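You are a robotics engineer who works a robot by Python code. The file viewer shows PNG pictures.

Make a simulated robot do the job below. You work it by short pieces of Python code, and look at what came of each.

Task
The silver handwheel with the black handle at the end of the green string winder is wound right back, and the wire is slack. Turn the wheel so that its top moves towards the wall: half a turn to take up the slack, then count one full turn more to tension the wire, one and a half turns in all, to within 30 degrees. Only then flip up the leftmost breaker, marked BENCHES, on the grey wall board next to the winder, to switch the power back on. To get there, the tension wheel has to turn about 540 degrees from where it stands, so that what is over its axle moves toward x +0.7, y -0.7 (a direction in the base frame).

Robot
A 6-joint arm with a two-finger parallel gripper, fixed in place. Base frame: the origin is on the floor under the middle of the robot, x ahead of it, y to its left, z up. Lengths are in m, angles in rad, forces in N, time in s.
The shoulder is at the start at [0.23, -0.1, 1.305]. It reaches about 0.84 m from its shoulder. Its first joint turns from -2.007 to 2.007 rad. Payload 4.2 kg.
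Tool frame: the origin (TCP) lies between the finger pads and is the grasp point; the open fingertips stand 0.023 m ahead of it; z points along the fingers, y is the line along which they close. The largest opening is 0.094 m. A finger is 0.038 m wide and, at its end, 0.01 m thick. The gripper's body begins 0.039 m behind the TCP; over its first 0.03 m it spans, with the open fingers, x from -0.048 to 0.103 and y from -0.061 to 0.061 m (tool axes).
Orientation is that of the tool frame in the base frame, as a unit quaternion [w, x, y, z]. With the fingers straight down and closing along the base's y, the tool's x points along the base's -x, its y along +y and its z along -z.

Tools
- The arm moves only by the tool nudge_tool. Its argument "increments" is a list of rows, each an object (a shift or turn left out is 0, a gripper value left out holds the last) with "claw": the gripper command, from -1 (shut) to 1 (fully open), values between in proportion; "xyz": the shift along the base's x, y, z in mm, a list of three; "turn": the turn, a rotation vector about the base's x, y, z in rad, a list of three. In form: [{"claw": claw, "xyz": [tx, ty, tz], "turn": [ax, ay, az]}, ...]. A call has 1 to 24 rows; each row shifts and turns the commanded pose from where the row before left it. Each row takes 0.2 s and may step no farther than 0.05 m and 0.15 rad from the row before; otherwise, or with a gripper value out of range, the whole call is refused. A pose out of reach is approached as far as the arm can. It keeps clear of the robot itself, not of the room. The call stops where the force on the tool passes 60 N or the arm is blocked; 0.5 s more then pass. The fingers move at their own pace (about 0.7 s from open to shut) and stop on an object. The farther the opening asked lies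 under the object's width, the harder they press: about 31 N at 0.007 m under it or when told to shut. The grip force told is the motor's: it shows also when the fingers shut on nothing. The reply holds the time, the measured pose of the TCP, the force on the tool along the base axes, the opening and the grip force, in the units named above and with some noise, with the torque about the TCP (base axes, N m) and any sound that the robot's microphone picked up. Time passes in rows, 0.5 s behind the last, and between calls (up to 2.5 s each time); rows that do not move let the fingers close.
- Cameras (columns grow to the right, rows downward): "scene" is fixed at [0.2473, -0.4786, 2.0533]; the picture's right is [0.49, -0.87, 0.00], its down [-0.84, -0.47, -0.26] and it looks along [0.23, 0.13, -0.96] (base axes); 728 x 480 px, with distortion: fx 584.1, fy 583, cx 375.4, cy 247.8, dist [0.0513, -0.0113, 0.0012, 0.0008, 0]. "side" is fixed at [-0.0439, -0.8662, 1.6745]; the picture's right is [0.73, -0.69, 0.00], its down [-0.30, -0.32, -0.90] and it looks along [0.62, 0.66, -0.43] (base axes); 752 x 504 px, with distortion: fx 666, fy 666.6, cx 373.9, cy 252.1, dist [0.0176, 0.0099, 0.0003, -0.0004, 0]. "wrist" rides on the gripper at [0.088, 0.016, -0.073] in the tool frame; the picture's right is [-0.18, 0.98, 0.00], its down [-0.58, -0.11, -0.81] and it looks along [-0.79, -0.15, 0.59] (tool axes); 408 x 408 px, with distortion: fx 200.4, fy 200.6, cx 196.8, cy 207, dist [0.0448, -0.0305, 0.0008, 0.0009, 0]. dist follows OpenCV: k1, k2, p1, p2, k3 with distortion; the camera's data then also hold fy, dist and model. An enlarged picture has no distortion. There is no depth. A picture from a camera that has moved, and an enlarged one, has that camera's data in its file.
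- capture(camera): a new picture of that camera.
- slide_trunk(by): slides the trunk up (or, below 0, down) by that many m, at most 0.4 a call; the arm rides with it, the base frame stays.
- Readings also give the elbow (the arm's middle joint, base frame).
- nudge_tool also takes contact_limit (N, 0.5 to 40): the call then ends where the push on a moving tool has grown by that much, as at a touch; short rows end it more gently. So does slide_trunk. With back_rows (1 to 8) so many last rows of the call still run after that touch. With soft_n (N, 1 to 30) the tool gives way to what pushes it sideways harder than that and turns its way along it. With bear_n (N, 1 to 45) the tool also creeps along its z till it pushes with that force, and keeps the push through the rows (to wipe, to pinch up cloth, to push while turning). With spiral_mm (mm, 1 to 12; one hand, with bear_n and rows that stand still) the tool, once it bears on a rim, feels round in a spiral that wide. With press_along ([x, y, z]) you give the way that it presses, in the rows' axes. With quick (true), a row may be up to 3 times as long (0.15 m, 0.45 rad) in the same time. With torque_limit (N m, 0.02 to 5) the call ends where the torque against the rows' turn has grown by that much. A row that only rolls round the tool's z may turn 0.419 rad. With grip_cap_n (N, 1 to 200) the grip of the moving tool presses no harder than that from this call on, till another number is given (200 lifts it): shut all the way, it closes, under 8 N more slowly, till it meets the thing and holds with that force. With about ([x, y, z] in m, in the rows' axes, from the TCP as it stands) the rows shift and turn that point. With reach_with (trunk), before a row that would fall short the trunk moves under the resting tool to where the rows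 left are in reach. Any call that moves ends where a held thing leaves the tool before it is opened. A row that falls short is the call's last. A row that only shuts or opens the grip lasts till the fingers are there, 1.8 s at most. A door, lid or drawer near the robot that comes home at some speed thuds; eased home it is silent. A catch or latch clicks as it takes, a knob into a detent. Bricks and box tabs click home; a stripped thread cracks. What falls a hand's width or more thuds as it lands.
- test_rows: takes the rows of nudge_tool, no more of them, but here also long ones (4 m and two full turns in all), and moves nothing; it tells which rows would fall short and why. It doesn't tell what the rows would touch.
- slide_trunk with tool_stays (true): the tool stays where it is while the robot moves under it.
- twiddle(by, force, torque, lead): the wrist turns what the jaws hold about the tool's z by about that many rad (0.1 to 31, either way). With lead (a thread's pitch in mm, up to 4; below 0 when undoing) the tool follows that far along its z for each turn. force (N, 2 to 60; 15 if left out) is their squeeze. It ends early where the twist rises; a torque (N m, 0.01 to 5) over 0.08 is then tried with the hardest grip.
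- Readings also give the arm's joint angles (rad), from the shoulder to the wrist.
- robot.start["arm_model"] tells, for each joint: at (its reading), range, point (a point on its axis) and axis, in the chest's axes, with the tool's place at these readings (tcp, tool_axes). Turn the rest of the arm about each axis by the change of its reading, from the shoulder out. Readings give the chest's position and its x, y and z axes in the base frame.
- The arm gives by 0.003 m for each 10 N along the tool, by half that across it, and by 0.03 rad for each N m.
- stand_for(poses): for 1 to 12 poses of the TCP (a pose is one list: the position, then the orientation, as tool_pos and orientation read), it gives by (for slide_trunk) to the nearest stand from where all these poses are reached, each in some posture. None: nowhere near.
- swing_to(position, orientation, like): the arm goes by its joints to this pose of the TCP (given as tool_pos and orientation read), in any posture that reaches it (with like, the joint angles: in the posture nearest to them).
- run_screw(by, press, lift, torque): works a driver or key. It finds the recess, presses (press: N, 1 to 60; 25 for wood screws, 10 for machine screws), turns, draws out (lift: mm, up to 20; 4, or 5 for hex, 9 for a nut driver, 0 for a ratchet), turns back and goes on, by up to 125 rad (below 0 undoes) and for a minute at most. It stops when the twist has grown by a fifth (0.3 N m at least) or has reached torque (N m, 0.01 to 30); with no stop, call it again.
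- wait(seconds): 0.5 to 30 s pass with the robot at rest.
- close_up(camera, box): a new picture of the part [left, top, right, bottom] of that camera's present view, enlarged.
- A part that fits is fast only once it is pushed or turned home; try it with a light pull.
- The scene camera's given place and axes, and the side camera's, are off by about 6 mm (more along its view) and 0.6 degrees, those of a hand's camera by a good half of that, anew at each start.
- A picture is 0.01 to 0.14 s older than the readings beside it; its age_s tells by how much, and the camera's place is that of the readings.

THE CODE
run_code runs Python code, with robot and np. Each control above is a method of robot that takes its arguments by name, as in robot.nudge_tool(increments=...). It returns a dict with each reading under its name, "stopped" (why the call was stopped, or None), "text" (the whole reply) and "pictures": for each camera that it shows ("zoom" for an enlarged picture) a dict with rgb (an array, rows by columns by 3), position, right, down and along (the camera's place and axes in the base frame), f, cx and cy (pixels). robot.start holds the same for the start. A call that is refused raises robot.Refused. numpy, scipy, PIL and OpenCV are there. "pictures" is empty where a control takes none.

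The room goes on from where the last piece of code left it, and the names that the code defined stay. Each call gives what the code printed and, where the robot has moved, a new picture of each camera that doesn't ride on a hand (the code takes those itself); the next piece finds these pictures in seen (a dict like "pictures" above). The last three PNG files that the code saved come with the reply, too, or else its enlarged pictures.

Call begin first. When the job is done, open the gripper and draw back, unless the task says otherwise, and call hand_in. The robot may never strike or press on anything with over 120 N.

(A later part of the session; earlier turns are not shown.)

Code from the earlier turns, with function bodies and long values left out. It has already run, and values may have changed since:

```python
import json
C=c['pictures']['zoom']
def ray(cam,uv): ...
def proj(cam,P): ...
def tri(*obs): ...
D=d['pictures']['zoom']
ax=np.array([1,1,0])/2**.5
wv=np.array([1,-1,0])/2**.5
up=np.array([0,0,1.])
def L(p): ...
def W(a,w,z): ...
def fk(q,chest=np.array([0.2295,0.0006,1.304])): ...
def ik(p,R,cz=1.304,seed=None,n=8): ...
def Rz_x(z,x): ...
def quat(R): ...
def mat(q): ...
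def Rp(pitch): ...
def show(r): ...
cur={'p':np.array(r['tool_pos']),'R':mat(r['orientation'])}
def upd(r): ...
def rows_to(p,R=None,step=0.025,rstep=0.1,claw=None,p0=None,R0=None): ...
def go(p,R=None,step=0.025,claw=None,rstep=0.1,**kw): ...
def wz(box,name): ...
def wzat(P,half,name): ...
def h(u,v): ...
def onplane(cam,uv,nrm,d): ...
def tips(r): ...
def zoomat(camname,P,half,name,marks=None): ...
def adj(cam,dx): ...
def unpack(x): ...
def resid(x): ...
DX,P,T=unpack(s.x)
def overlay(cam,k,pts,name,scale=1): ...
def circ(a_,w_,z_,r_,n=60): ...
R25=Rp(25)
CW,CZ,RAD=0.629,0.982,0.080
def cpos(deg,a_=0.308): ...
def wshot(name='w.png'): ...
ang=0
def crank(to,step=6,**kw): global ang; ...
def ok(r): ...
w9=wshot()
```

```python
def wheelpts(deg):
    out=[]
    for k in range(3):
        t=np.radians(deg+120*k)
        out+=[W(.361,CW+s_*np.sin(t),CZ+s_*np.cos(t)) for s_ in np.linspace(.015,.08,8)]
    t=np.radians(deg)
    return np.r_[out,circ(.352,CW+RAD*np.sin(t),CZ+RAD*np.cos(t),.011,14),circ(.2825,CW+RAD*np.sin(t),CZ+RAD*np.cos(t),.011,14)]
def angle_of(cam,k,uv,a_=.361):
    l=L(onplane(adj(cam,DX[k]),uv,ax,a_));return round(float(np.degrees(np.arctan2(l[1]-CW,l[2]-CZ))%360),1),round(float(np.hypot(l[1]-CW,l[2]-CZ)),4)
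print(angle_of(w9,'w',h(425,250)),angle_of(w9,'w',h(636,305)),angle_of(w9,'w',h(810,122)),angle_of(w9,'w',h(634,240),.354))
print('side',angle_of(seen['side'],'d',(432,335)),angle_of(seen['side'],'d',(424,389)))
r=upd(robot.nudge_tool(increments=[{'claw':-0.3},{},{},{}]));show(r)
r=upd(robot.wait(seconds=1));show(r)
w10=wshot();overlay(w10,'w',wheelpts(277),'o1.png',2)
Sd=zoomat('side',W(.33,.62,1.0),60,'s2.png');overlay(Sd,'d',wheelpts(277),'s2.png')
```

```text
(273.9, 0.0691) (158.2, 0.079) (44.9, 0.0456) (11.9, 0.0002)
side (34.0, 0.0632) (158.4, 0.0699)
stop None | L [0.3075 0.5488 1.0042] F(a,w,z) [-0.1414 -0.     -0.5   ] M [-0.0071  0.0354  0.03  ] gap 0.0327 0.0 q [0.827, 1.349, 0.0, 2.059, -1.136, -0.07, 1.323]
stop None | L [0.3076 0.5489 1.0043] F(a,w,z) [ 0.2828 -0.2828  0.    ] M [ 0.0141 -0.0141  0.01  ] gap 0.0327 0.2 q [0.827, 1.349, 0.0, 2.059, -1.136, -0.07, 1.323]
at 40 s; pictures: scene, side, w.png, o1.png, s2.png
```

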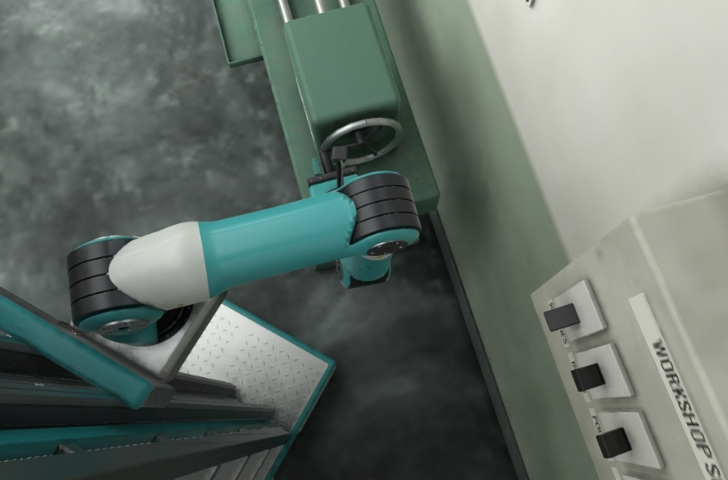

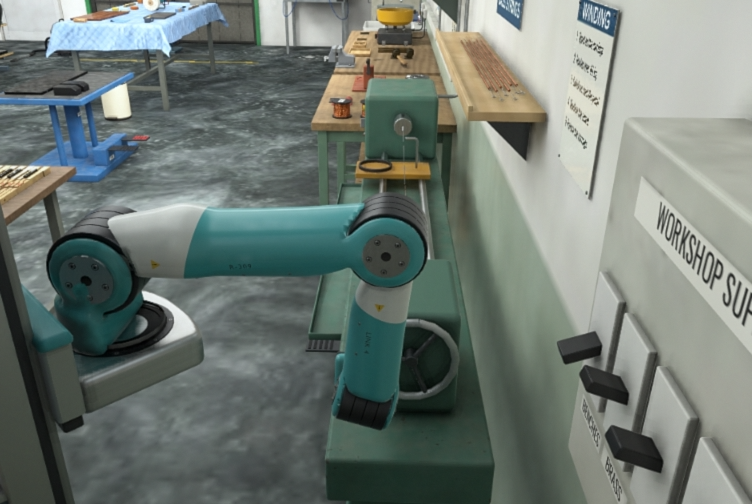

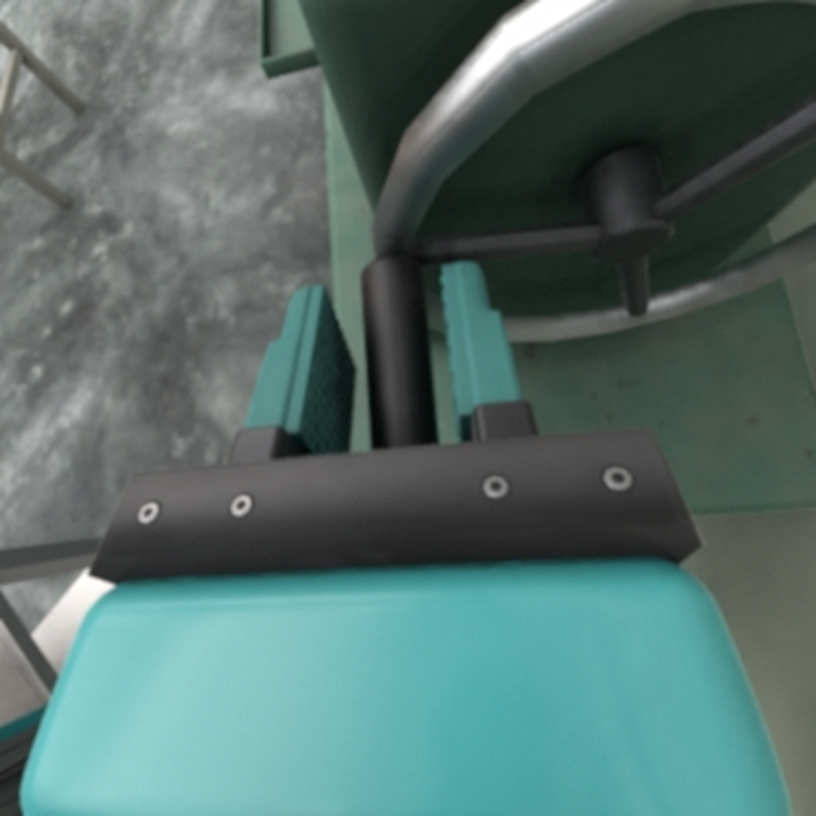

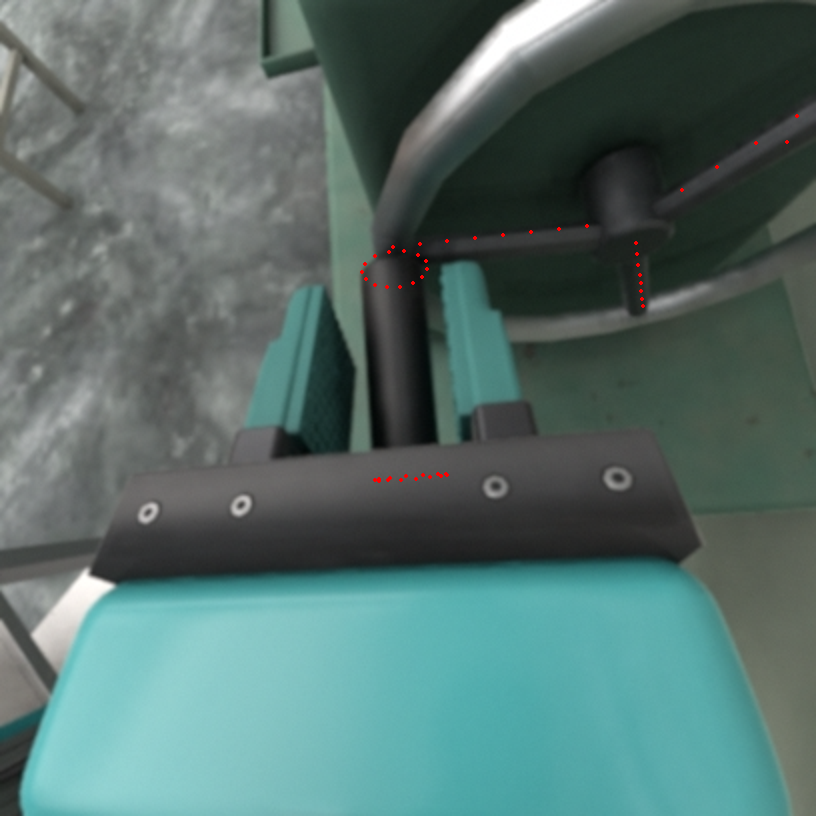

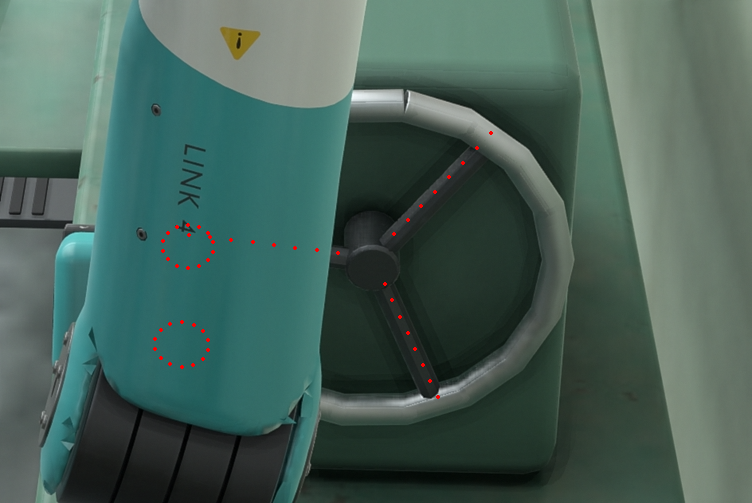

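```python
def regrip(true):
    global ang
    d=cpos(true)-cpos(ang)
    r=upd(robot.nudge_tool(increments=[{'xyz':[float(x) for x in d*500]},{'xyz':[float(x) for x in d*500]},{},{},{'claw':-1},{},{}],grip_cap_n=15));show(r);ang=true
regrip(277)
for t_ in (300,324,342,366,390,414,438,456):
    r=crank(t_)
    if not ok(r): break
w11=wshot();overlay(w11,'w',wheelpts(ang-5),'o1.png',2)
```

```text
stop None | L [0.3067 0.5484 0.9918] F(a,w,z) [-2.1213 -4.2426  0.9   ] M [ 0.0495 -0.1061 -0.01  ] gap 0.0217 15.7 q [0.831, 1.386, 0.0, 2.033, -1.133, -0.077, 1.304]
to 300 stop None th 298.4 rad 0.0816 a 0.3061 Ft -5.1 Fr 4.7 Fa -4.2 M [ 0.1  -0.1  -0.08] gap 0.0216 14.6 []
to 324 stop None th 321.8 rad 0.0847 a 0.3058 Ft -8.2 Fr 16.5 Fa -2.3 M [ 0.11 -0.09 -0.14] gap 0.0216 14.3 []
to 342 stop None th 340.6 rad 0.0834 a 0.3065 Ft -7.6 Fr 6.6 Fa -2.9 M [0.13 0.05 0.13] gap 0.0217 15.7 []
to 366 stop None th 364.9 rad 0.0792 a 0.3082 Ft -6.7 Fr 4.0 Fa -1.6 M [ 0.08 -0.08 -0.16] gap 0.0217 15.8 []
to 390 stop None th 388.5 rad 0.0806 a 0.3076 Ft -7.2 Fr -1.5 Fa 0.6 M [ 0.11 -0.1  -0.22] gap 0.0218 15.9 []
to 414 stop None th 412.2 rad 0.0800 a 0.3079 Ft -6.4 Fr -3.7 Fa -0.8 M [ 0.16 -0.12 -0.19] gap 0.0218 16.1 []
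to 438 stop None th 436.3 rad 0.0789 a 0.3072 Ft -7.0 Fr -6.7 Fa -0.6 M [0.12 0.04 0.16] gap 0.0218 15.8 []
to 456 stop None th 454.0 rad 0.0794 a 0.3082 Ft -6.6 Fr -8.4 Fa 1.3 M [ 0.14 -0.07 -0.14] gap 0.0217 14.1 []
at 52 s; pictures: scene, side, w.png, o1.png
```

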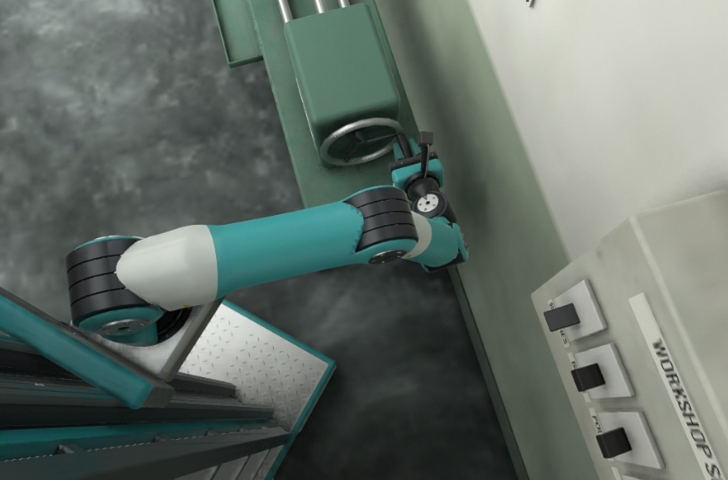

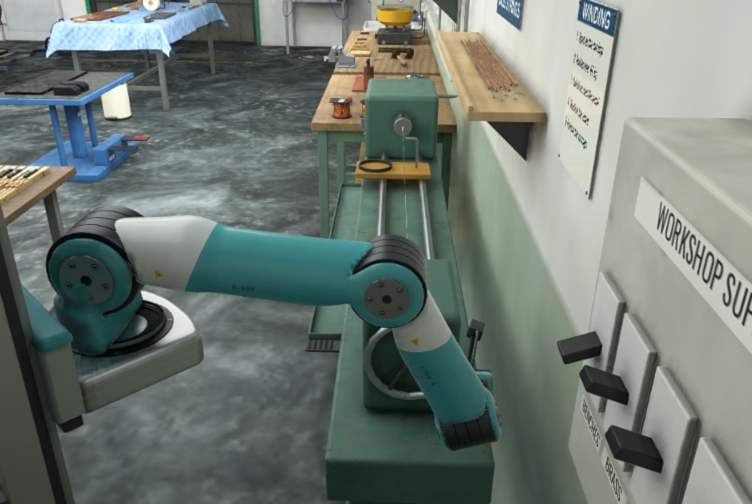

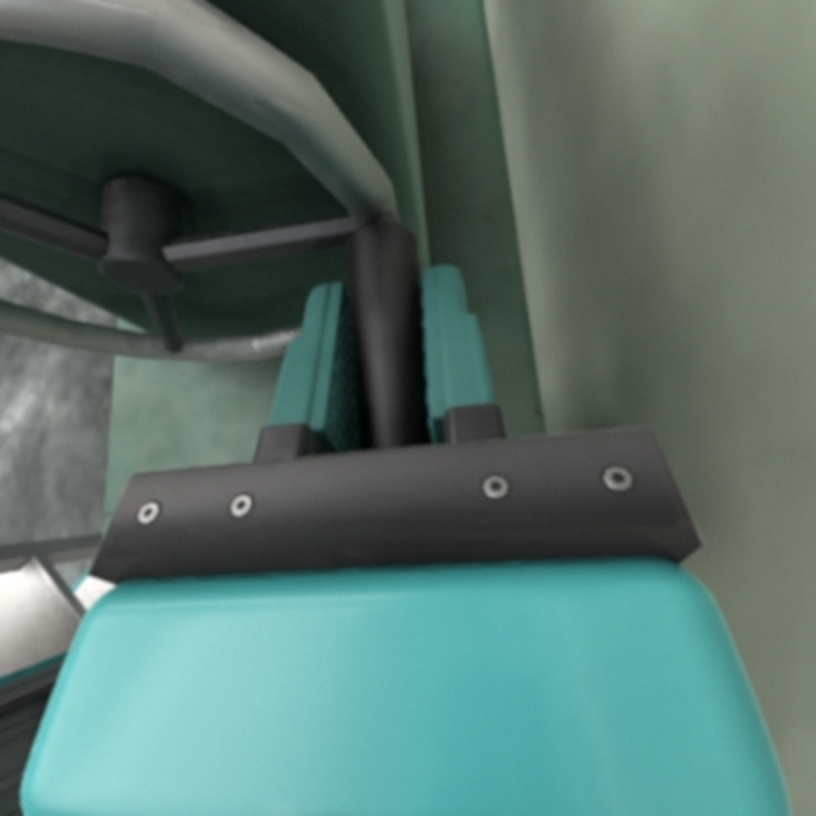

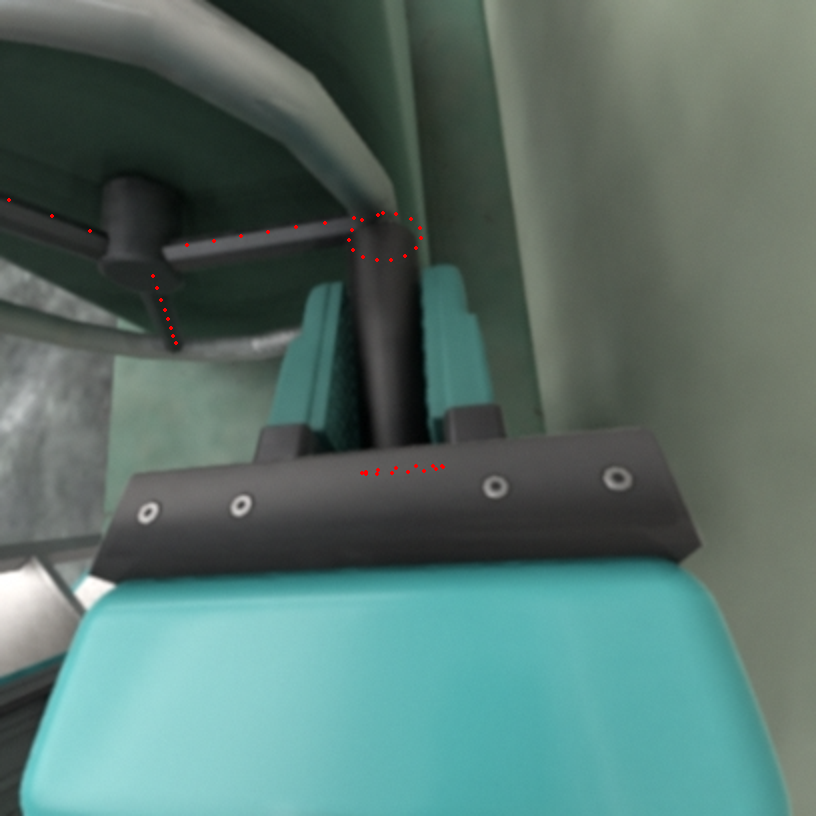

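```python
for t_ in (480,498,516,530,542):
    r=crank(t_)
    if not ok(r): break
w12=wshot();overlay(w12,'w',wheelpts(540),'o1.png',2)
```

```text
to 480 stop None th 478.6 rad 0.0831 a 0.3068 Ft -6.4 Fr 3.9 Fa -0.4 M [ 0.04 -0.01  0.07] gap 0.0215 13.9 []
to 498 stop None th 495.0 rad 0.0861 a 0.3077 Ft -10.9 Fr 18.8 Fa 0.1 M [0.3  0.04 0.28] gap 0.0216 15.9 []
to 516 stop None th 513.0 rad 0.0864 a 0.3079 Ft -8.0 Fr 12.6 Fa 0.4 M [ 0.13  0.08 -0.18] gap 0.0218 15.3 []
to 530 stop None th 527.3 rad 0.0840 a 0.3077 Ft -6.4 Fr 8.4 Fa -2.4 M [0.06 0.08 0.1 ] gap 0.0216 14.6 []
to 542 stop None th 538.4 rad 0.0827 a 0.3078 Ft -7.5 Fr 7.4 Fa -1.4 M [0.06 0.18 0.37] gap 0.0218 15.9 []
at 57 s; pictures: scene, side, w.png, o1.png
```

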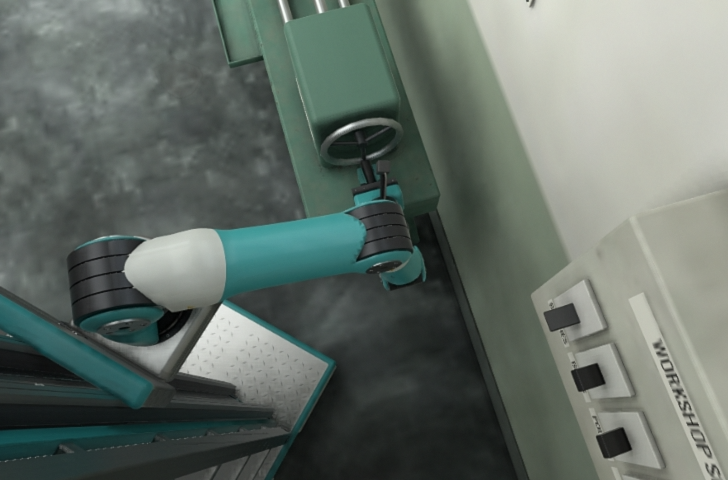

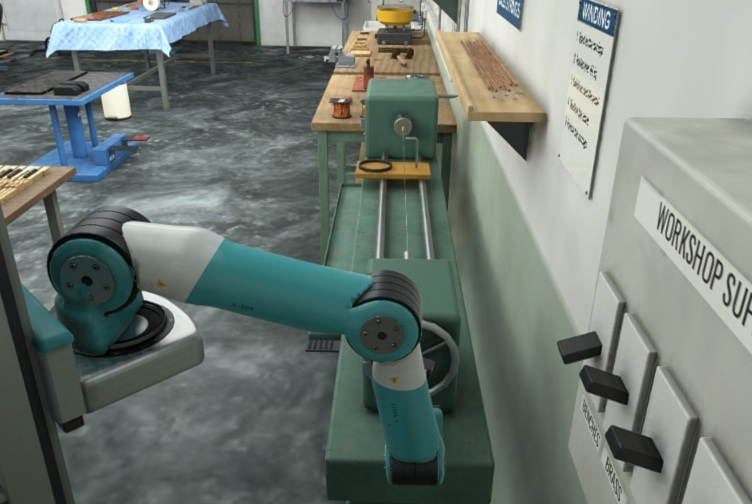

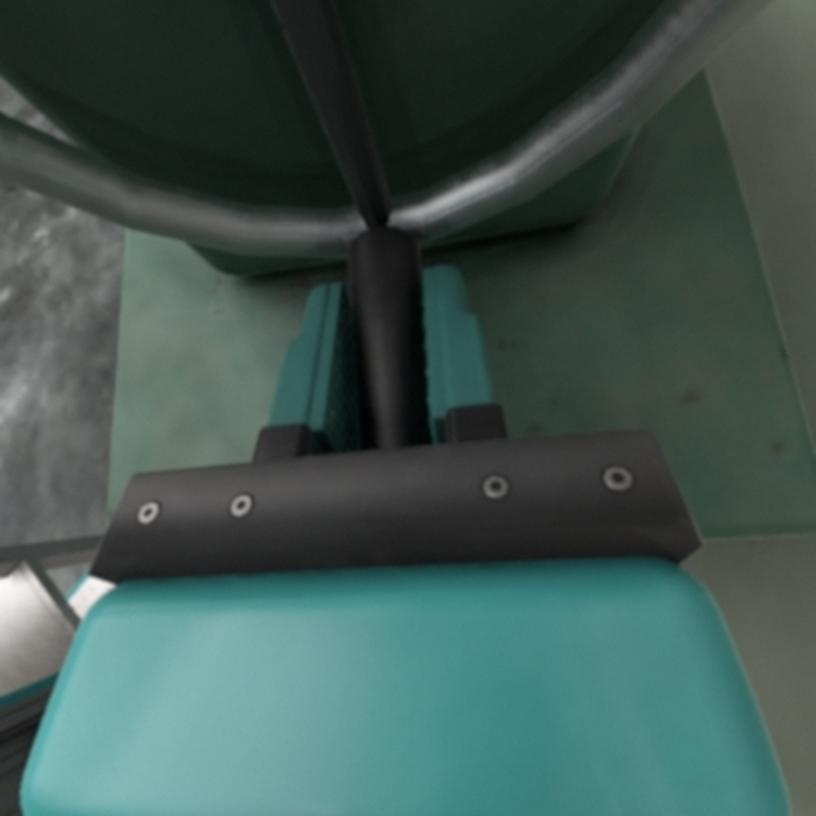

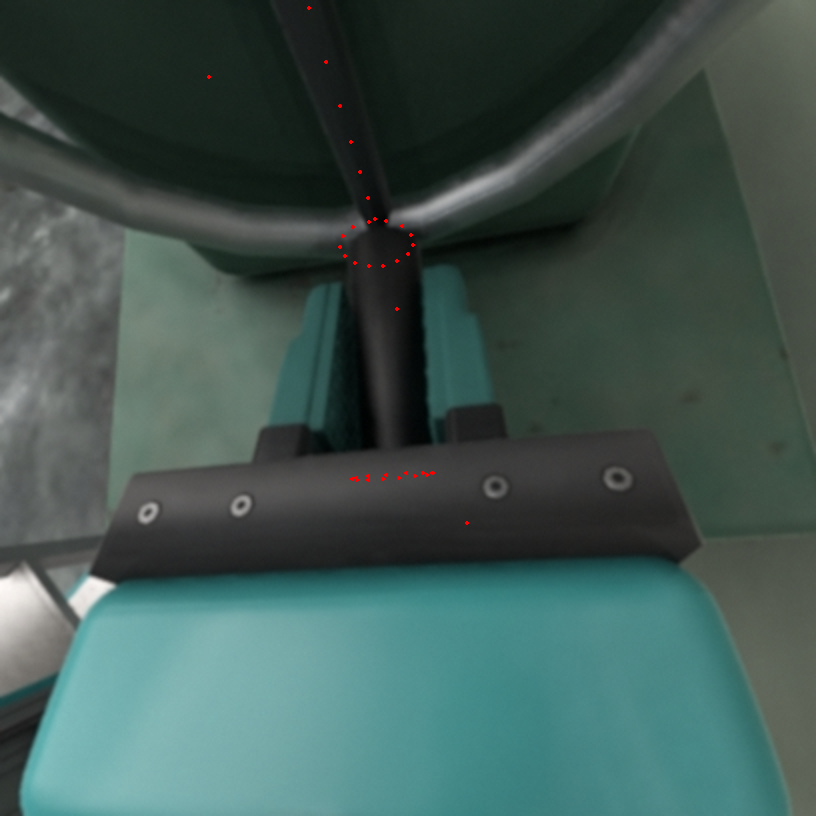

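```python
r=upd(robot.nudge_tool(increments=[{'claw':0.1},{},{},{}]));show(r)
go(W(0.23,0.628,0.925),R25,step=0.012,contact_limit=8)
go(W(0.21,0.55,1.08),R25,step=0.02)
go(W(0.21,0.50,1.22),R25,step=0.02)
upd(robot.wait(seconds=2))
Sd=zoomat('side',W(.33,.62,1.0),60,'s2.png');overlay(Sd,'d',wheelpts(538),'s2.png')
Sc=zoomat('scene',W(.33,.62,1.0),50,'s1.png')
```

```text
stop None | L [0.3077 0.6309 0.8997] F(a,w,z) [-0.0707 -0.2121 -0.4   ] M [-0.0283 -0.0141  0.04  ] gap 0.0519 0.0 q [0.82, 1.655, 0.0, 1.442, -1.134, 0.049, 1.595]
stop None | L [0.2306 0.6236 0.9278] F(a,w,z) [0.2121 0.7778 0.4   ] M [0.0212 0.0071 0.    ] gap 0.0519 0.0 q [1.019, 1.567, 0.0, 1.585, -1.121, 0.206, 1.459]
stop None | L [0.2099 0.5507 1.0789] F(a,w,z) [-0.2121 -0.6364  0.7   ] M [-0.0141  0.0283  0.01  ] gap 0.0519 0.1 q [1.124, 1.11, 0.0, 2.225, -1.063, 0.218, 1.244]
stop None | L [0.2082 0.4986 1.2194] F(a,w,z) [-0.2121  0.7778  0.    ] M [ 0.     -0.0141 -0.01  ] gap 0.0519 0.0 q [1.203, 0.63, 0.0, 2.553, -1.08, 0.36, 1.344]
at 69 s; pictures: scene, side, s2.png, s1.png
```

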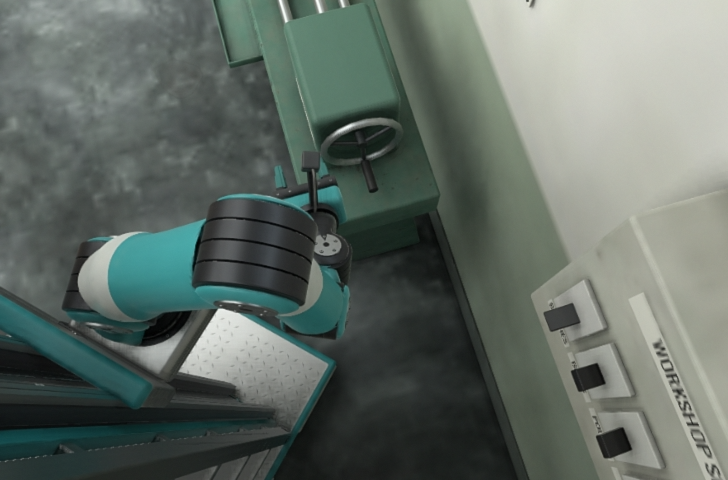

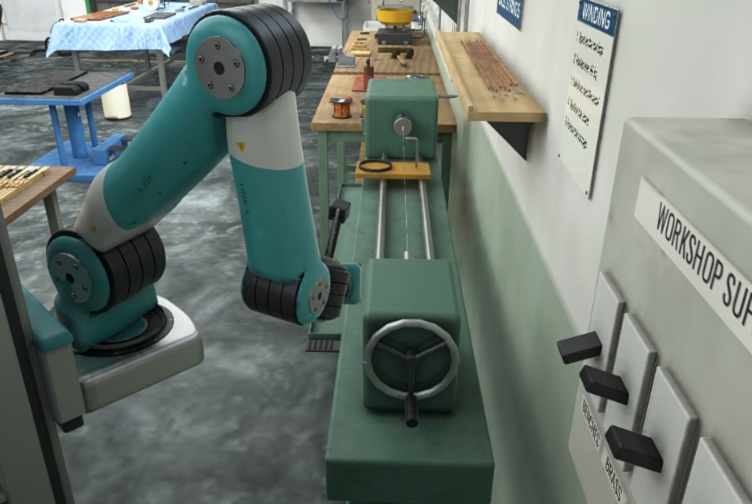

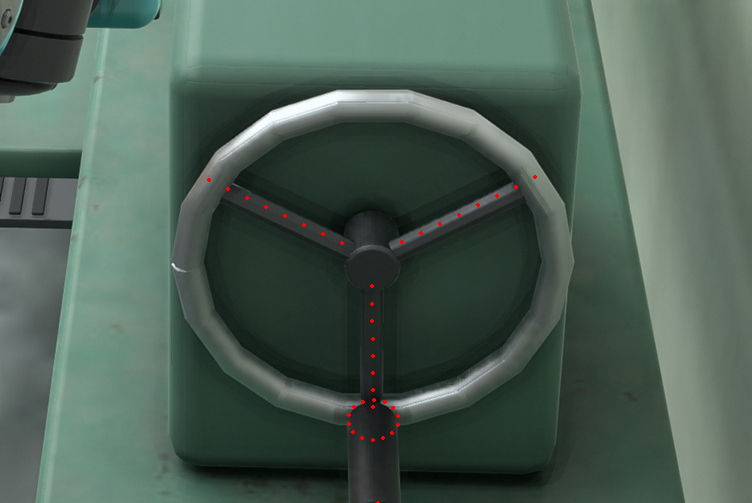

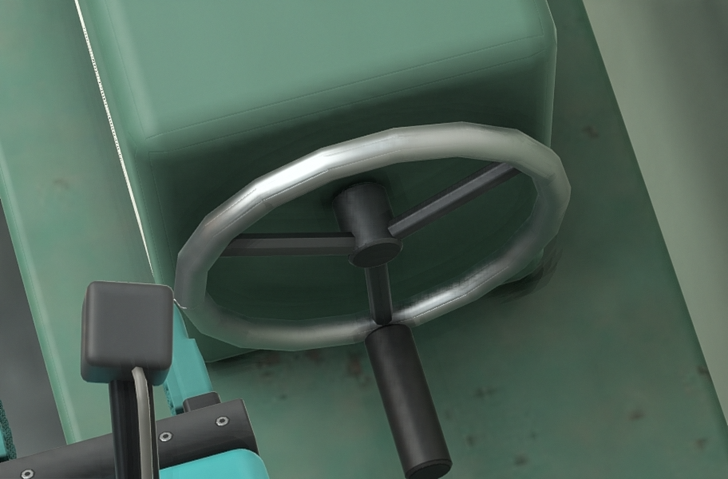

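```python
Ca=adj(C,DX['d']);Da=adj(D,DX['s'])
for n,o in dict(tipTopL=((Ca,(315,139)),(Da,(189,200))),tipTopR=((Ca,(328,158)),(Da,(211,261))),baseTopL=((Ca,(402,115)),(Da,(283,169))),baseTopR=((Ca,(416,146)),(Da,(305,232))),
   plateTR=((Ca,(466,51)),(Da,(388,249))),plate2TL=((Ca,(476,75)),(Da,(405,296))),plate2TR=((Ca,(537,164)),(Da,(472,462))),
   lev2tipL=((Ca,(382,192)),(Da,(289,381))),lev2tipR=((Ca,(392,225)),(Da,(311,446))),boardBL=((Ca,(341,374)),(Da,(150,148)))).items():
    p,e=tri(*o);print(n,L(p),e)
def Rb(pitch): return Rz_x(wv*np.cos(np.radians(pitch))-up*np.sin(np.radians(pitch)),up)
qc=np.array(cur['r']['joint angles'])
for pitch in (0,15):
  for P_ in (W(-0.10,0.64,1.30),W(-0.10,0.75,1.28),W(-0.10,0.75,1.36)):
    e,q=ik(P_,Rb(pitch),1.304,seed=[1.3,.8,0,2.2,.4,-1.2,0]);print(pitch,L(P_),round(e,4),q)
e,q2=ik(W(-0.10,0.64,1.30),Rb(10),1.304,seed=[1.3,.8,0,2.2,.4,-1.2,0]);print(e,q2)
for s_ in np.linspace(0,1,9):
    p,R,pts=fk(qc+(q2-qc)*s_);print(L(p),'elbow',L(pts[3]),'j5',L(pts[4]),'cam',L(p+R@[0.1,0.016,-0.073]))
```

```text
tipTopL [-0.0962  0.7474  1.3214] [0.0001, 0.0001]
tipTopR [-0.1215  0.7455  1.3285] [0.0005, 0.0005]
baseTopL [-0.096   0.7825  1.3341] [0.0002, 0.0002]
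baseTopR [-0.1213  0.7811  1.3352] [0.0002, 0.0002]
plateTR [-0.1381  0.7869  1.3894] [0.0001, 0.0001]
plate2TL [-0.155   0.7859  1.389 ] [0.0006, 0.0006]
plate2TR [-0.2141  0.7868  1.3893] [0.0, 0.0]
lev2tipL [-0.172   0.7515  1.3474] [0.0006, 0.0006]
lev2tipR [-0.1958  0.7491  1.3499] [0.0, 0.0]
boardBL [-0.0519  0.7914  1.1543] [0.0005, 0.0005]
0 [-0.1   0.64  1.3 ] 0.0029 [ 1.2211  0.7311  0.      2.4459  1.4661 -2.0047 -1.6806]
0 [-0.1   0.75  1.28] 0.0 [ 1.4847  0.8132  0.      2.054  -1.259  -0.8279  1.9833]
0 [-0.1   0.75  1.36] 0.0 [ 1.4652  0.5654  0.      2.0586 -1.0214 -0.742   2.3069]
15 [-0.1   0.64  1.3 ] 0.0 [ 1.6893  0.4796  0.      2.4071 -1.0846 -0.5384  2.0536]
15 [-0.1   0.75  1.28] 0.0 [ 1.4278  0.619   0.      2.0654 -0.7898 -0.6182  2.4212]
15 [-0.1   0.75  1.36] 0.0 [ 1.4121  0.4251  0.      2.022  -0.6807 -0.4504  2.6174]
3.944899275227318e-13 [ 1.7151  0.5638  0.      2.4244 -1.2507 -0.5889  1.8802]
[0.2077 0.4978 1.2185] elbow [-0.0038  0.4482  1.5648] j5 [-0.0145  0.4725  1.3292] cam [0.184 0.514 1.34 ]
[0.1853 0.5316 1.221 ] elbow [-0.0164  0.4397  1.5668] j5 [-0.0313  0.4683  1.332 ] cam [0.1606 0.5407 1.343 ]
[0.1569 0.5629 1.2259] elbow [-0.0282  0.4304  1.5688] j5 [-0.048   0.463   1.3348] cam [0.1313 0.5646 1.3481]
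[0.1231 0.5904 1.2333] elbow [-0.0393  0.4204  1.5707] j5 [-0.0644  0.4564  1.3378] cam [0.0969 0.5842 1.3552]
[0.0844 0.6131 1.243 ] elbow [-0.0497  0.4099  1.5727] j5 [-0.0805  0.4486  1.3409] cam [0.0581 0.5984 1.3642]
[0.0416 0.6301 1.2548] elbow [-0.0592  0.3987  1.5746] j5 [-0.0963  0.4396  1.3441] cam [0.016  0.6062 1.3746]
[-0.0041  0.6405  1.2684] elbow [-0.0679  0.3871  1.5765] j5 [-0.1115  0.4294  1.3474] cam [-0.028   0.6068  1.3862]
[-0.0517  0.644   1.2836] elbow [-0.0757  0.375   1.5784] j5 [-0.1262  0.4181  1.3508] cam [-0.0724  0.5999  1.3985]
[-0.1   0.64  1.3 ] elbow [-0.0826  0.3626  1.5803] j5 [-0.1402  0.4057  1.3544] cam [-0.116   0.5855  1.4112]
at 69 s; pictures: none, as the robot has not moved
```

```python
RB=Rb(10)
r=upd(robot.nudge_tool(increments=[{'claw':-1},{},{}]));show(r)
P_=W(-0.105,0.64,1.29)
e,q2=ik(P_,RB,1.304,seed=q2)
r=upd(robot.swing_to(position=[float(x) for x in P_],orientation=quat(RB),like=[float(x) for x in q2]));show(r)
upd(robot.wait(seconds=0.5))
wb1=wshot()
```

```text
stop None | L [0.2082 0.4987 1.2192] F(a,w,z) [0.1414 0.1414 0.    ] M [-0.0071  0.0212  0.05  ] gap 0.0002 0.1 q [1.206, 0.632, 0.0, 2.557, -1.082, 0.354, 1.344]
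stop None | L [-0.1056  0.6391  1.2897] F(a,w,z) [ 0.5657 -0.5657  1.    ] M [0.0212 0.0212 0.01  ] gap 0.0002 0.1 q [1.733, 0.613, 0.0, 2.416, -1.285, -0.581, 1.829]
at 74 s; pictures: scene, side, w.png
```

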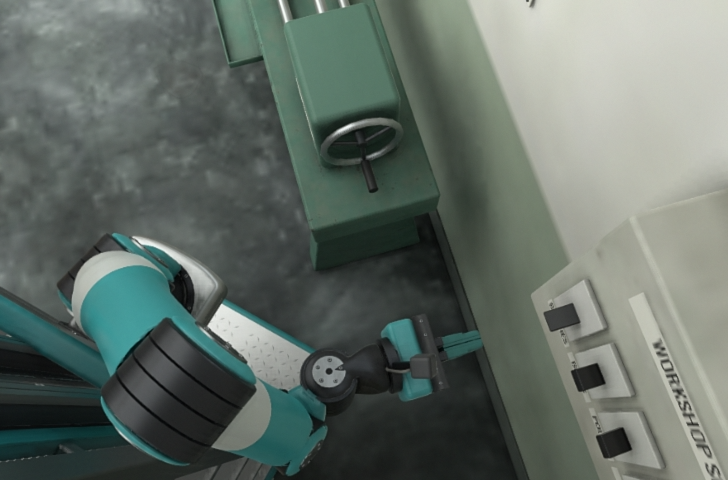

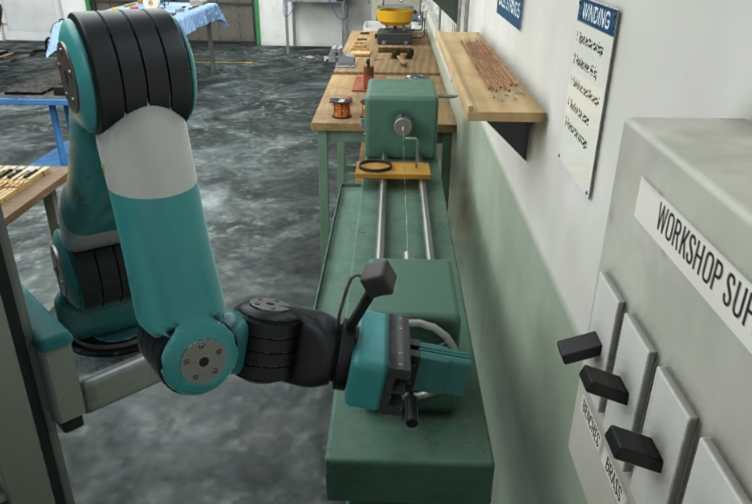

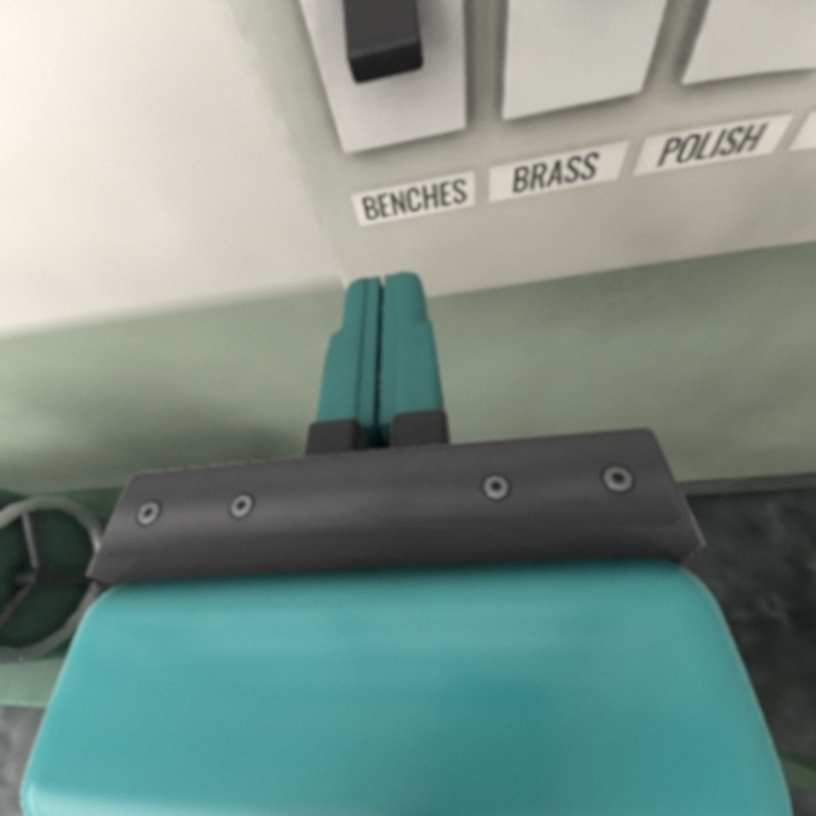

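```python
go(W(-0.107,0.70,1.275),RB,step=0.012,contact_limit=5)
r=upd(robot.wait(seconds=0.5));show(r)
ZB=wzat(W(-0.108,0.75,1.31),70,'z1.png')
SD=zoomat('side',W(-.108,.745,1.31),50,'s2.png');
tp=np.array([cur['p']+cur['R']@[sx*.0206,sy*.01,.023] for sx in(-1,1) for sy in (-1,1)]);overlay(SD,'d',tp,'s2.png')
SC=zoomat('scene',W(-.108,.745,1.31),45,'s1.png');overlay(SC,'s',tp,'s1.png')
```

```text
stop None | L [-0.1085  0.7014  1.2752] F(a,w,z) [ 0.1414 -0.1414 -1.    ] M [-0.0354 -0.0071 -0.01  ] gap 0.0002 0.0 q [1.574, 0.668, 0.0, 2.22, -1.114, -0.679, 2.058]
stop None | L [-0.1085  0.7015  1.2752] F(a,w,z) [ 0.2121 -1.6263  0.9   ] M [ 0.    0.   -0.02] gap 0.0002 0.0 q [1.574, 0.668, 0.0, 2.22, -1.114, -0.681, 2.058]
at 78 s; pictures: scene, side, z1.png, s2.png, s1.png
```

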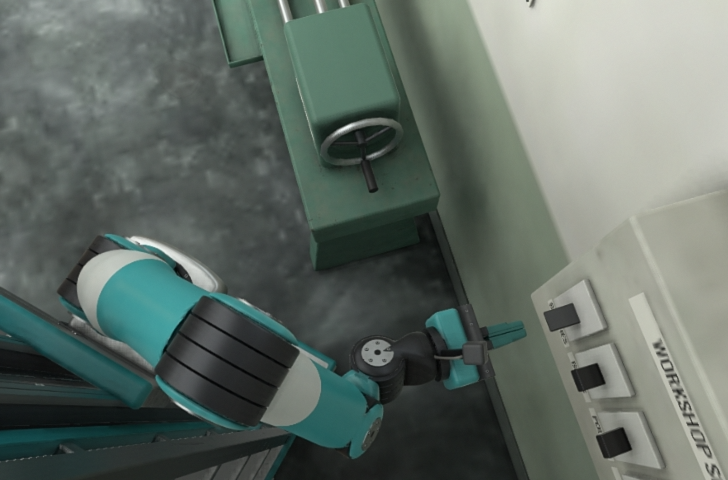

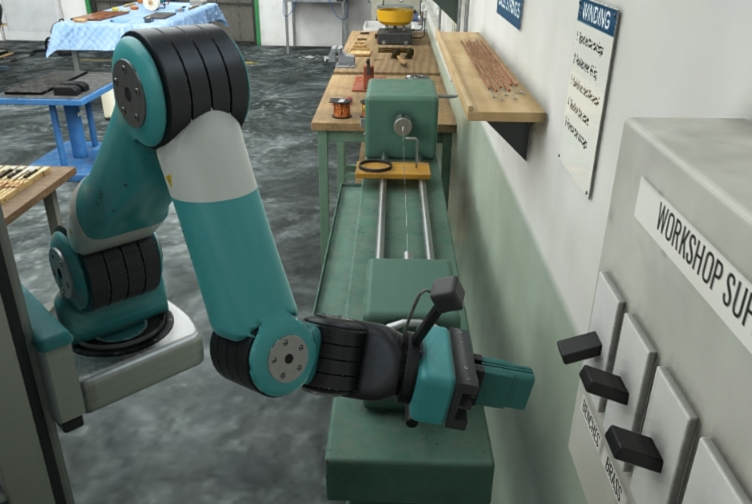

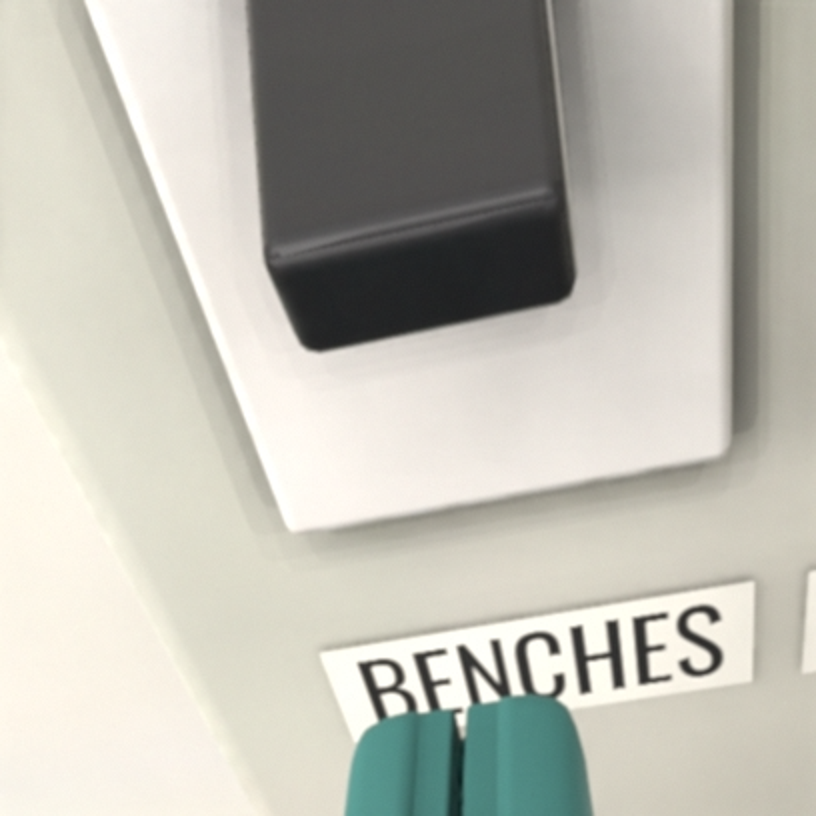

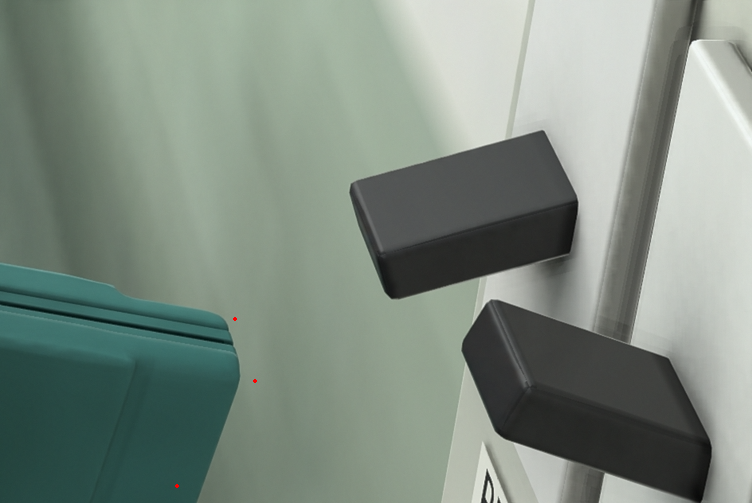

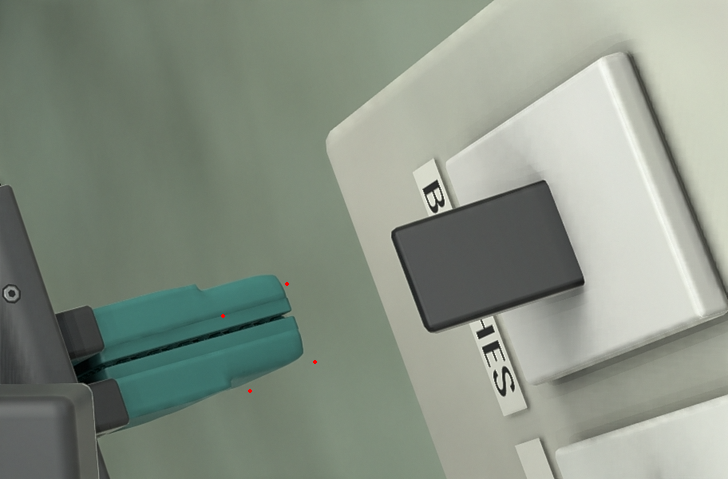

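```python
ZBa=adj(ZB,DX['w']);SDa=adj(SD,DX['d']);SCa=adj(SC,DX['s']);wa=adj(wb1,DX['w'])
for n,o in dict(topL=((ZBa,h(268,256)),(SDa,(351,185)),(SCa,(391,231)),(wa,h(348,59))),topR=((ZBa,h(560,194)),(SDa,(382,254)),(SCa,(427,332)),(wa,h(420,41))),
  botR=((ZBa,h(574,296)),(SDa,(392,299)),(wa,h(423,67))),plateBL=((ZBa,h(290,532)),(SCa,(447,160)),(wa,h(344,153))),plateBR=((ZBa,h(729,455)),(SCa,(535,383)),(wa,h(465,128)))).items():
    p,e=tri(*o);print(n,L(p),e)
print('finger top tip',L(tp[2]),L(tp[3]))
```

```text
topL [-0.097   0.7469  1.3239] [0.0015, 0.0019, 0.0008, 0.0011]
topR [-0.121   0.7468  1.3241] [0.0011, 0.0015, 0.0007, 0.0013]
botR [-0.1211  0.7507  1.3147] [0.0008, 0.002, 0.0016]
plateBL [-0.0796  0.7821  1.2758] [0.0013, 0.0008, 0.0006]
plateBR [-0.1374  0.7829  1.2751] [0.0008, 0.0002, 0.0009]
finger top tip [-0.0985  0.7278  1.2914] [-0.1185  0.7277  1.2915]
at 78 s; pictures: none, as the robot has not moved
```

```python
go(W(-0.109,0.740,1.280),RB,step=0.008,contact_limit=5)
for i in range(7):
    r=upd(robot.nudge_tool(increments=[{'xyz':[0,0,2]},{'xyz':[0,0,2]},{},{}],contact_limit=15));show(r)
    print([x for x in r['text'].split('\n') if 'mean' in x or 'sound' in x or 'click' in x])
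    if r['stopped'] or np.linalg.norm(r['force'])>15: break
SD=zoomat('side',W(-.108,.745,1.32),50,'s2.png')
```

```text
stop None | L [-0.1057  0.7404  1.2815] F(a,w,z) [0.5657 0.     0.1   ] M [-0.0212 -0.0071  0.04  ] gap 0.0002 0.1 q [1.485, 0.67, 0.0, 2.094, -0.963, -0.691, 2.251]
stop None | L [-0.1066  0.7406  1.284 ] F(a,w,z) [0.3536 0.495  0.    ] M [-0.0283 -0.0141 -0.03  ] gap 0.0002 0.1 q [1.484, 0.661, 0.0, 2.094, -0.955, -0.686, 2.264]
['mean force: [-0.19, 0.01, 0.32]']
stop None | L [-0.1072  0.7399  1.2881] F(a,w,z) [-0.495   1.2021 -0.2   ] M [-0.0212 -0.0071 -0.01  ] gap 0.0002 0.1 q [1.484, 0.648, 0.0, 2.096, -0.948, -0.679, 2.274]
['mean force: [-0.19, 0.25, 0.2]']
stop None | L [-0.1075  0.7409  1.2928] F(a,w,z) [0.8485 0.2828 0.3   ] M [ 0.0212  0.0071 -0.01  ] gap 0.0002 0.0 q [1.484, 0.635, 0.0, 2.094, -0.939, -0.672, 2.29]
['mean force: [-0.24, 0.25, -0.09]']
stop None | L [-0.1083  0.7402  1.2966] F(a,w,z) [-0.     -2.5456 -3.1   ] M [ 0.0212  0.0354 -0.02  ] gap 0.0002 0.0 q [1.485, 0.625, 0.0, 2.094, -0.932, -0.665, 2.3]
['mean force: [-0.68, 2.18, -2.7]']
stop None | L [-0.1083  0.7408  1.3007] F(a,w,z) [-0.1414  0.2828  0.2   ] M [-0.0212  0.0071  0.01  ] gap 0.0002 0.1 q [1.484, 0.614, 0.0, 2.089, -0.923, -0.656, 2.316]
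['mean force: [-0.14, -0.02, -0.2]']
stop None | L [-0.1074  0.7404  1.304 ] F(a,w,z) [-1.0607 -0.9192 -1.3   ] M [0.   0.   0.02] gap 0.0002 0.0 q [1.48, 0.602, 0.0, 2.093, -0.915, -0.651, 2.328]
['mean force: [0.09, 0.03, -0.72]']
stop None | L [-0.1069  0.7389  1.309 ] F(a,w,z) [-0.7071 -0.2828 -0.4   ] M [-0.0071  0.0071 -0.02  ] gap 0.0002 0.0 q [1.482, 0.588, 0.0, 2.094, -0.909, -0.646, 2.337]
['mean force: [0.06, -0.19, 0.55]']
at 87 s; pictures: scene, side, s2.png
```

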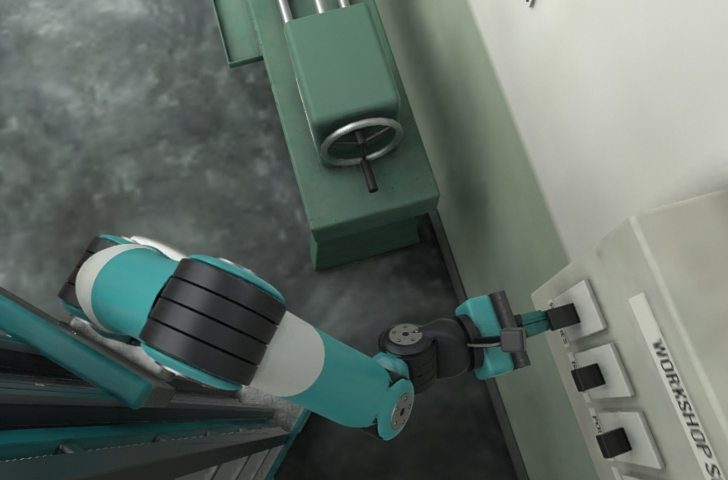

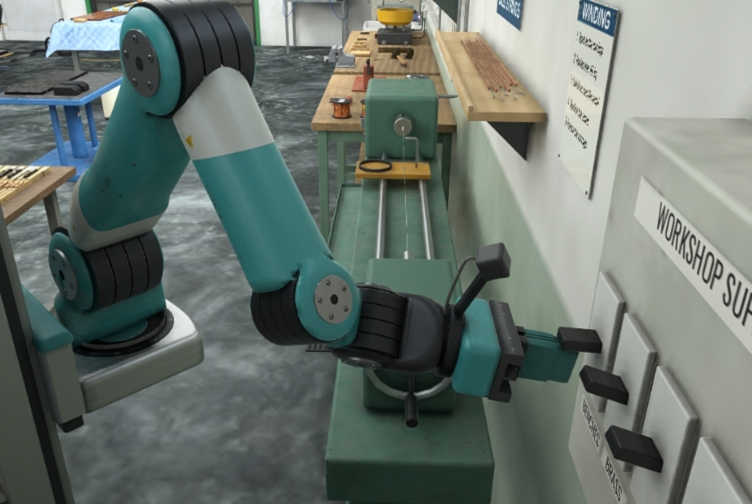

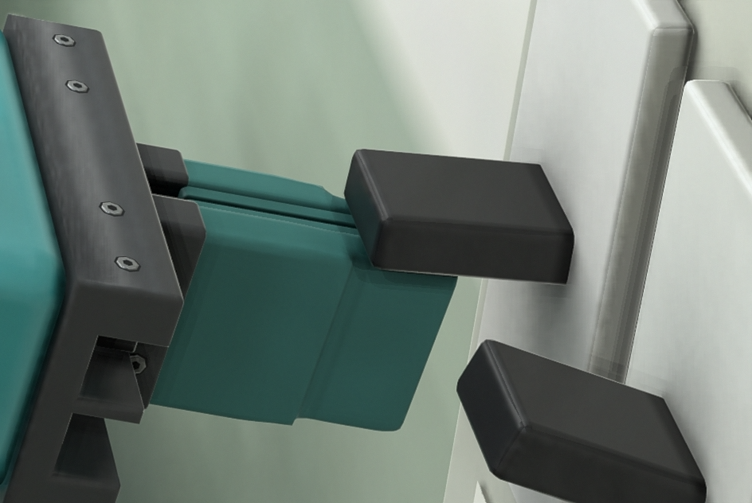

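```python
import re
def mf(r):
    m=re.search(r'mean force: (\[.*\])',r['text']);return np.array(json.loads(m.group(1))) if m else np.array(r['force'])
for i in range(7):
    r=upd(robot.nudge_tool(increments=[{'xyz':[0,0,1.25]},{'xyz':[0,0,1.25]},{},{},{}],contact_limit=8));show(r)
    print(L(mf(r)),[x for x in r['text'].split('\n') if 'sound' in x or 'click' in x])
    if r['stopped'] or np.linalg.norm(mf(r))>4.5: break
SD=zoomat('side',W(-.108,.745,1.32),50,'s2.png')
print(r['text'])
```

```text
stop None | L [-0.1071  0.7396  1.3108] F(a,w,z) [ 0.0707 -0.2121 -0.3   ] M [ 0.0354  0.0071 -0.03  ] gap 0.0002 0.0 q [1.48, 0.583, 0.0, 2.091, -0.902, -0.641, 2.347]
[-0.1131  0.     -0.41  ] []
stop None | L [-0.1071  0.7394  1.3136] F(a,w,z) [0.2828 0.5657 0.1   ] M [ 0.0212  0.0212 -0.01  ] gap 0.0002 0.0 q [1.478, 0.574, 0.0, 2.094, -0.897, -0.637, 2.356]
[-0.0141  0.1556 -0.1   ] ['heard: click']
stop None | L [-0.1078  0.7391  1.3162] F(a,w,z) [-0.6364  0.9192  1.2   ] M [0.0212 0.0071 0.    ] gap 0.0002 0.2 q [1.478, 0.567, 0.0, 2.091, -0.892, -0.632, 2.365]
[-0.1485 -0.1626  0.4   ] []
stop stopped in row 4: the force on the tool changed by as much as was asked; the commanded pose now lies on the row's line, as far along as the tool got | L [-0.1069  0.7375  1.3159] F(a,w,z) [-0.3536 -0.0707  0.6   ] M [0.0283 0.0141 0.02  ] gap 0.0002 0.1 q [1.478, 0.562, 0.0, 2.093, -0.881, -0.625, 2.374]
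[ 0.0071  0.3889 -6.32  ] []
clock: 91.5
tool_pos: [0.4459, -0.5971, 1.3159]
orientation: [0.245, 0.71, -0.294, 0.591]
force: [-0.3, -0.2, 0.6]
mean force: [0.28, -0.27, -6.32]
moment: [0.03, 0.01, 0.02]
finger_gap: 0.0002
finger_force: 0.1
joint angles: [1.478, 0.562, 0.0, 2.093, -0.881, -0.625, 2.374]
elbow: [0.253, -0.318, 1.5822]
joints allow a turn about the tool's z of: [0.524, -5.236]
trunk travel left (down, up): [-0.9, 0.09]
chest position: [0.2298, -0.0012, 1.3055]
chest axes: [[1.0, 0.0, 0.0], [0.0, 1.0, 0.0001], [0.0, -0.0001, 1.0]]
stopped in row 4: the force on the tool changed by as much as was asked; the commanded pose now lies on the row's line, as far along as the tool got
at 92 s; pictures: scene, side, s2.png
```

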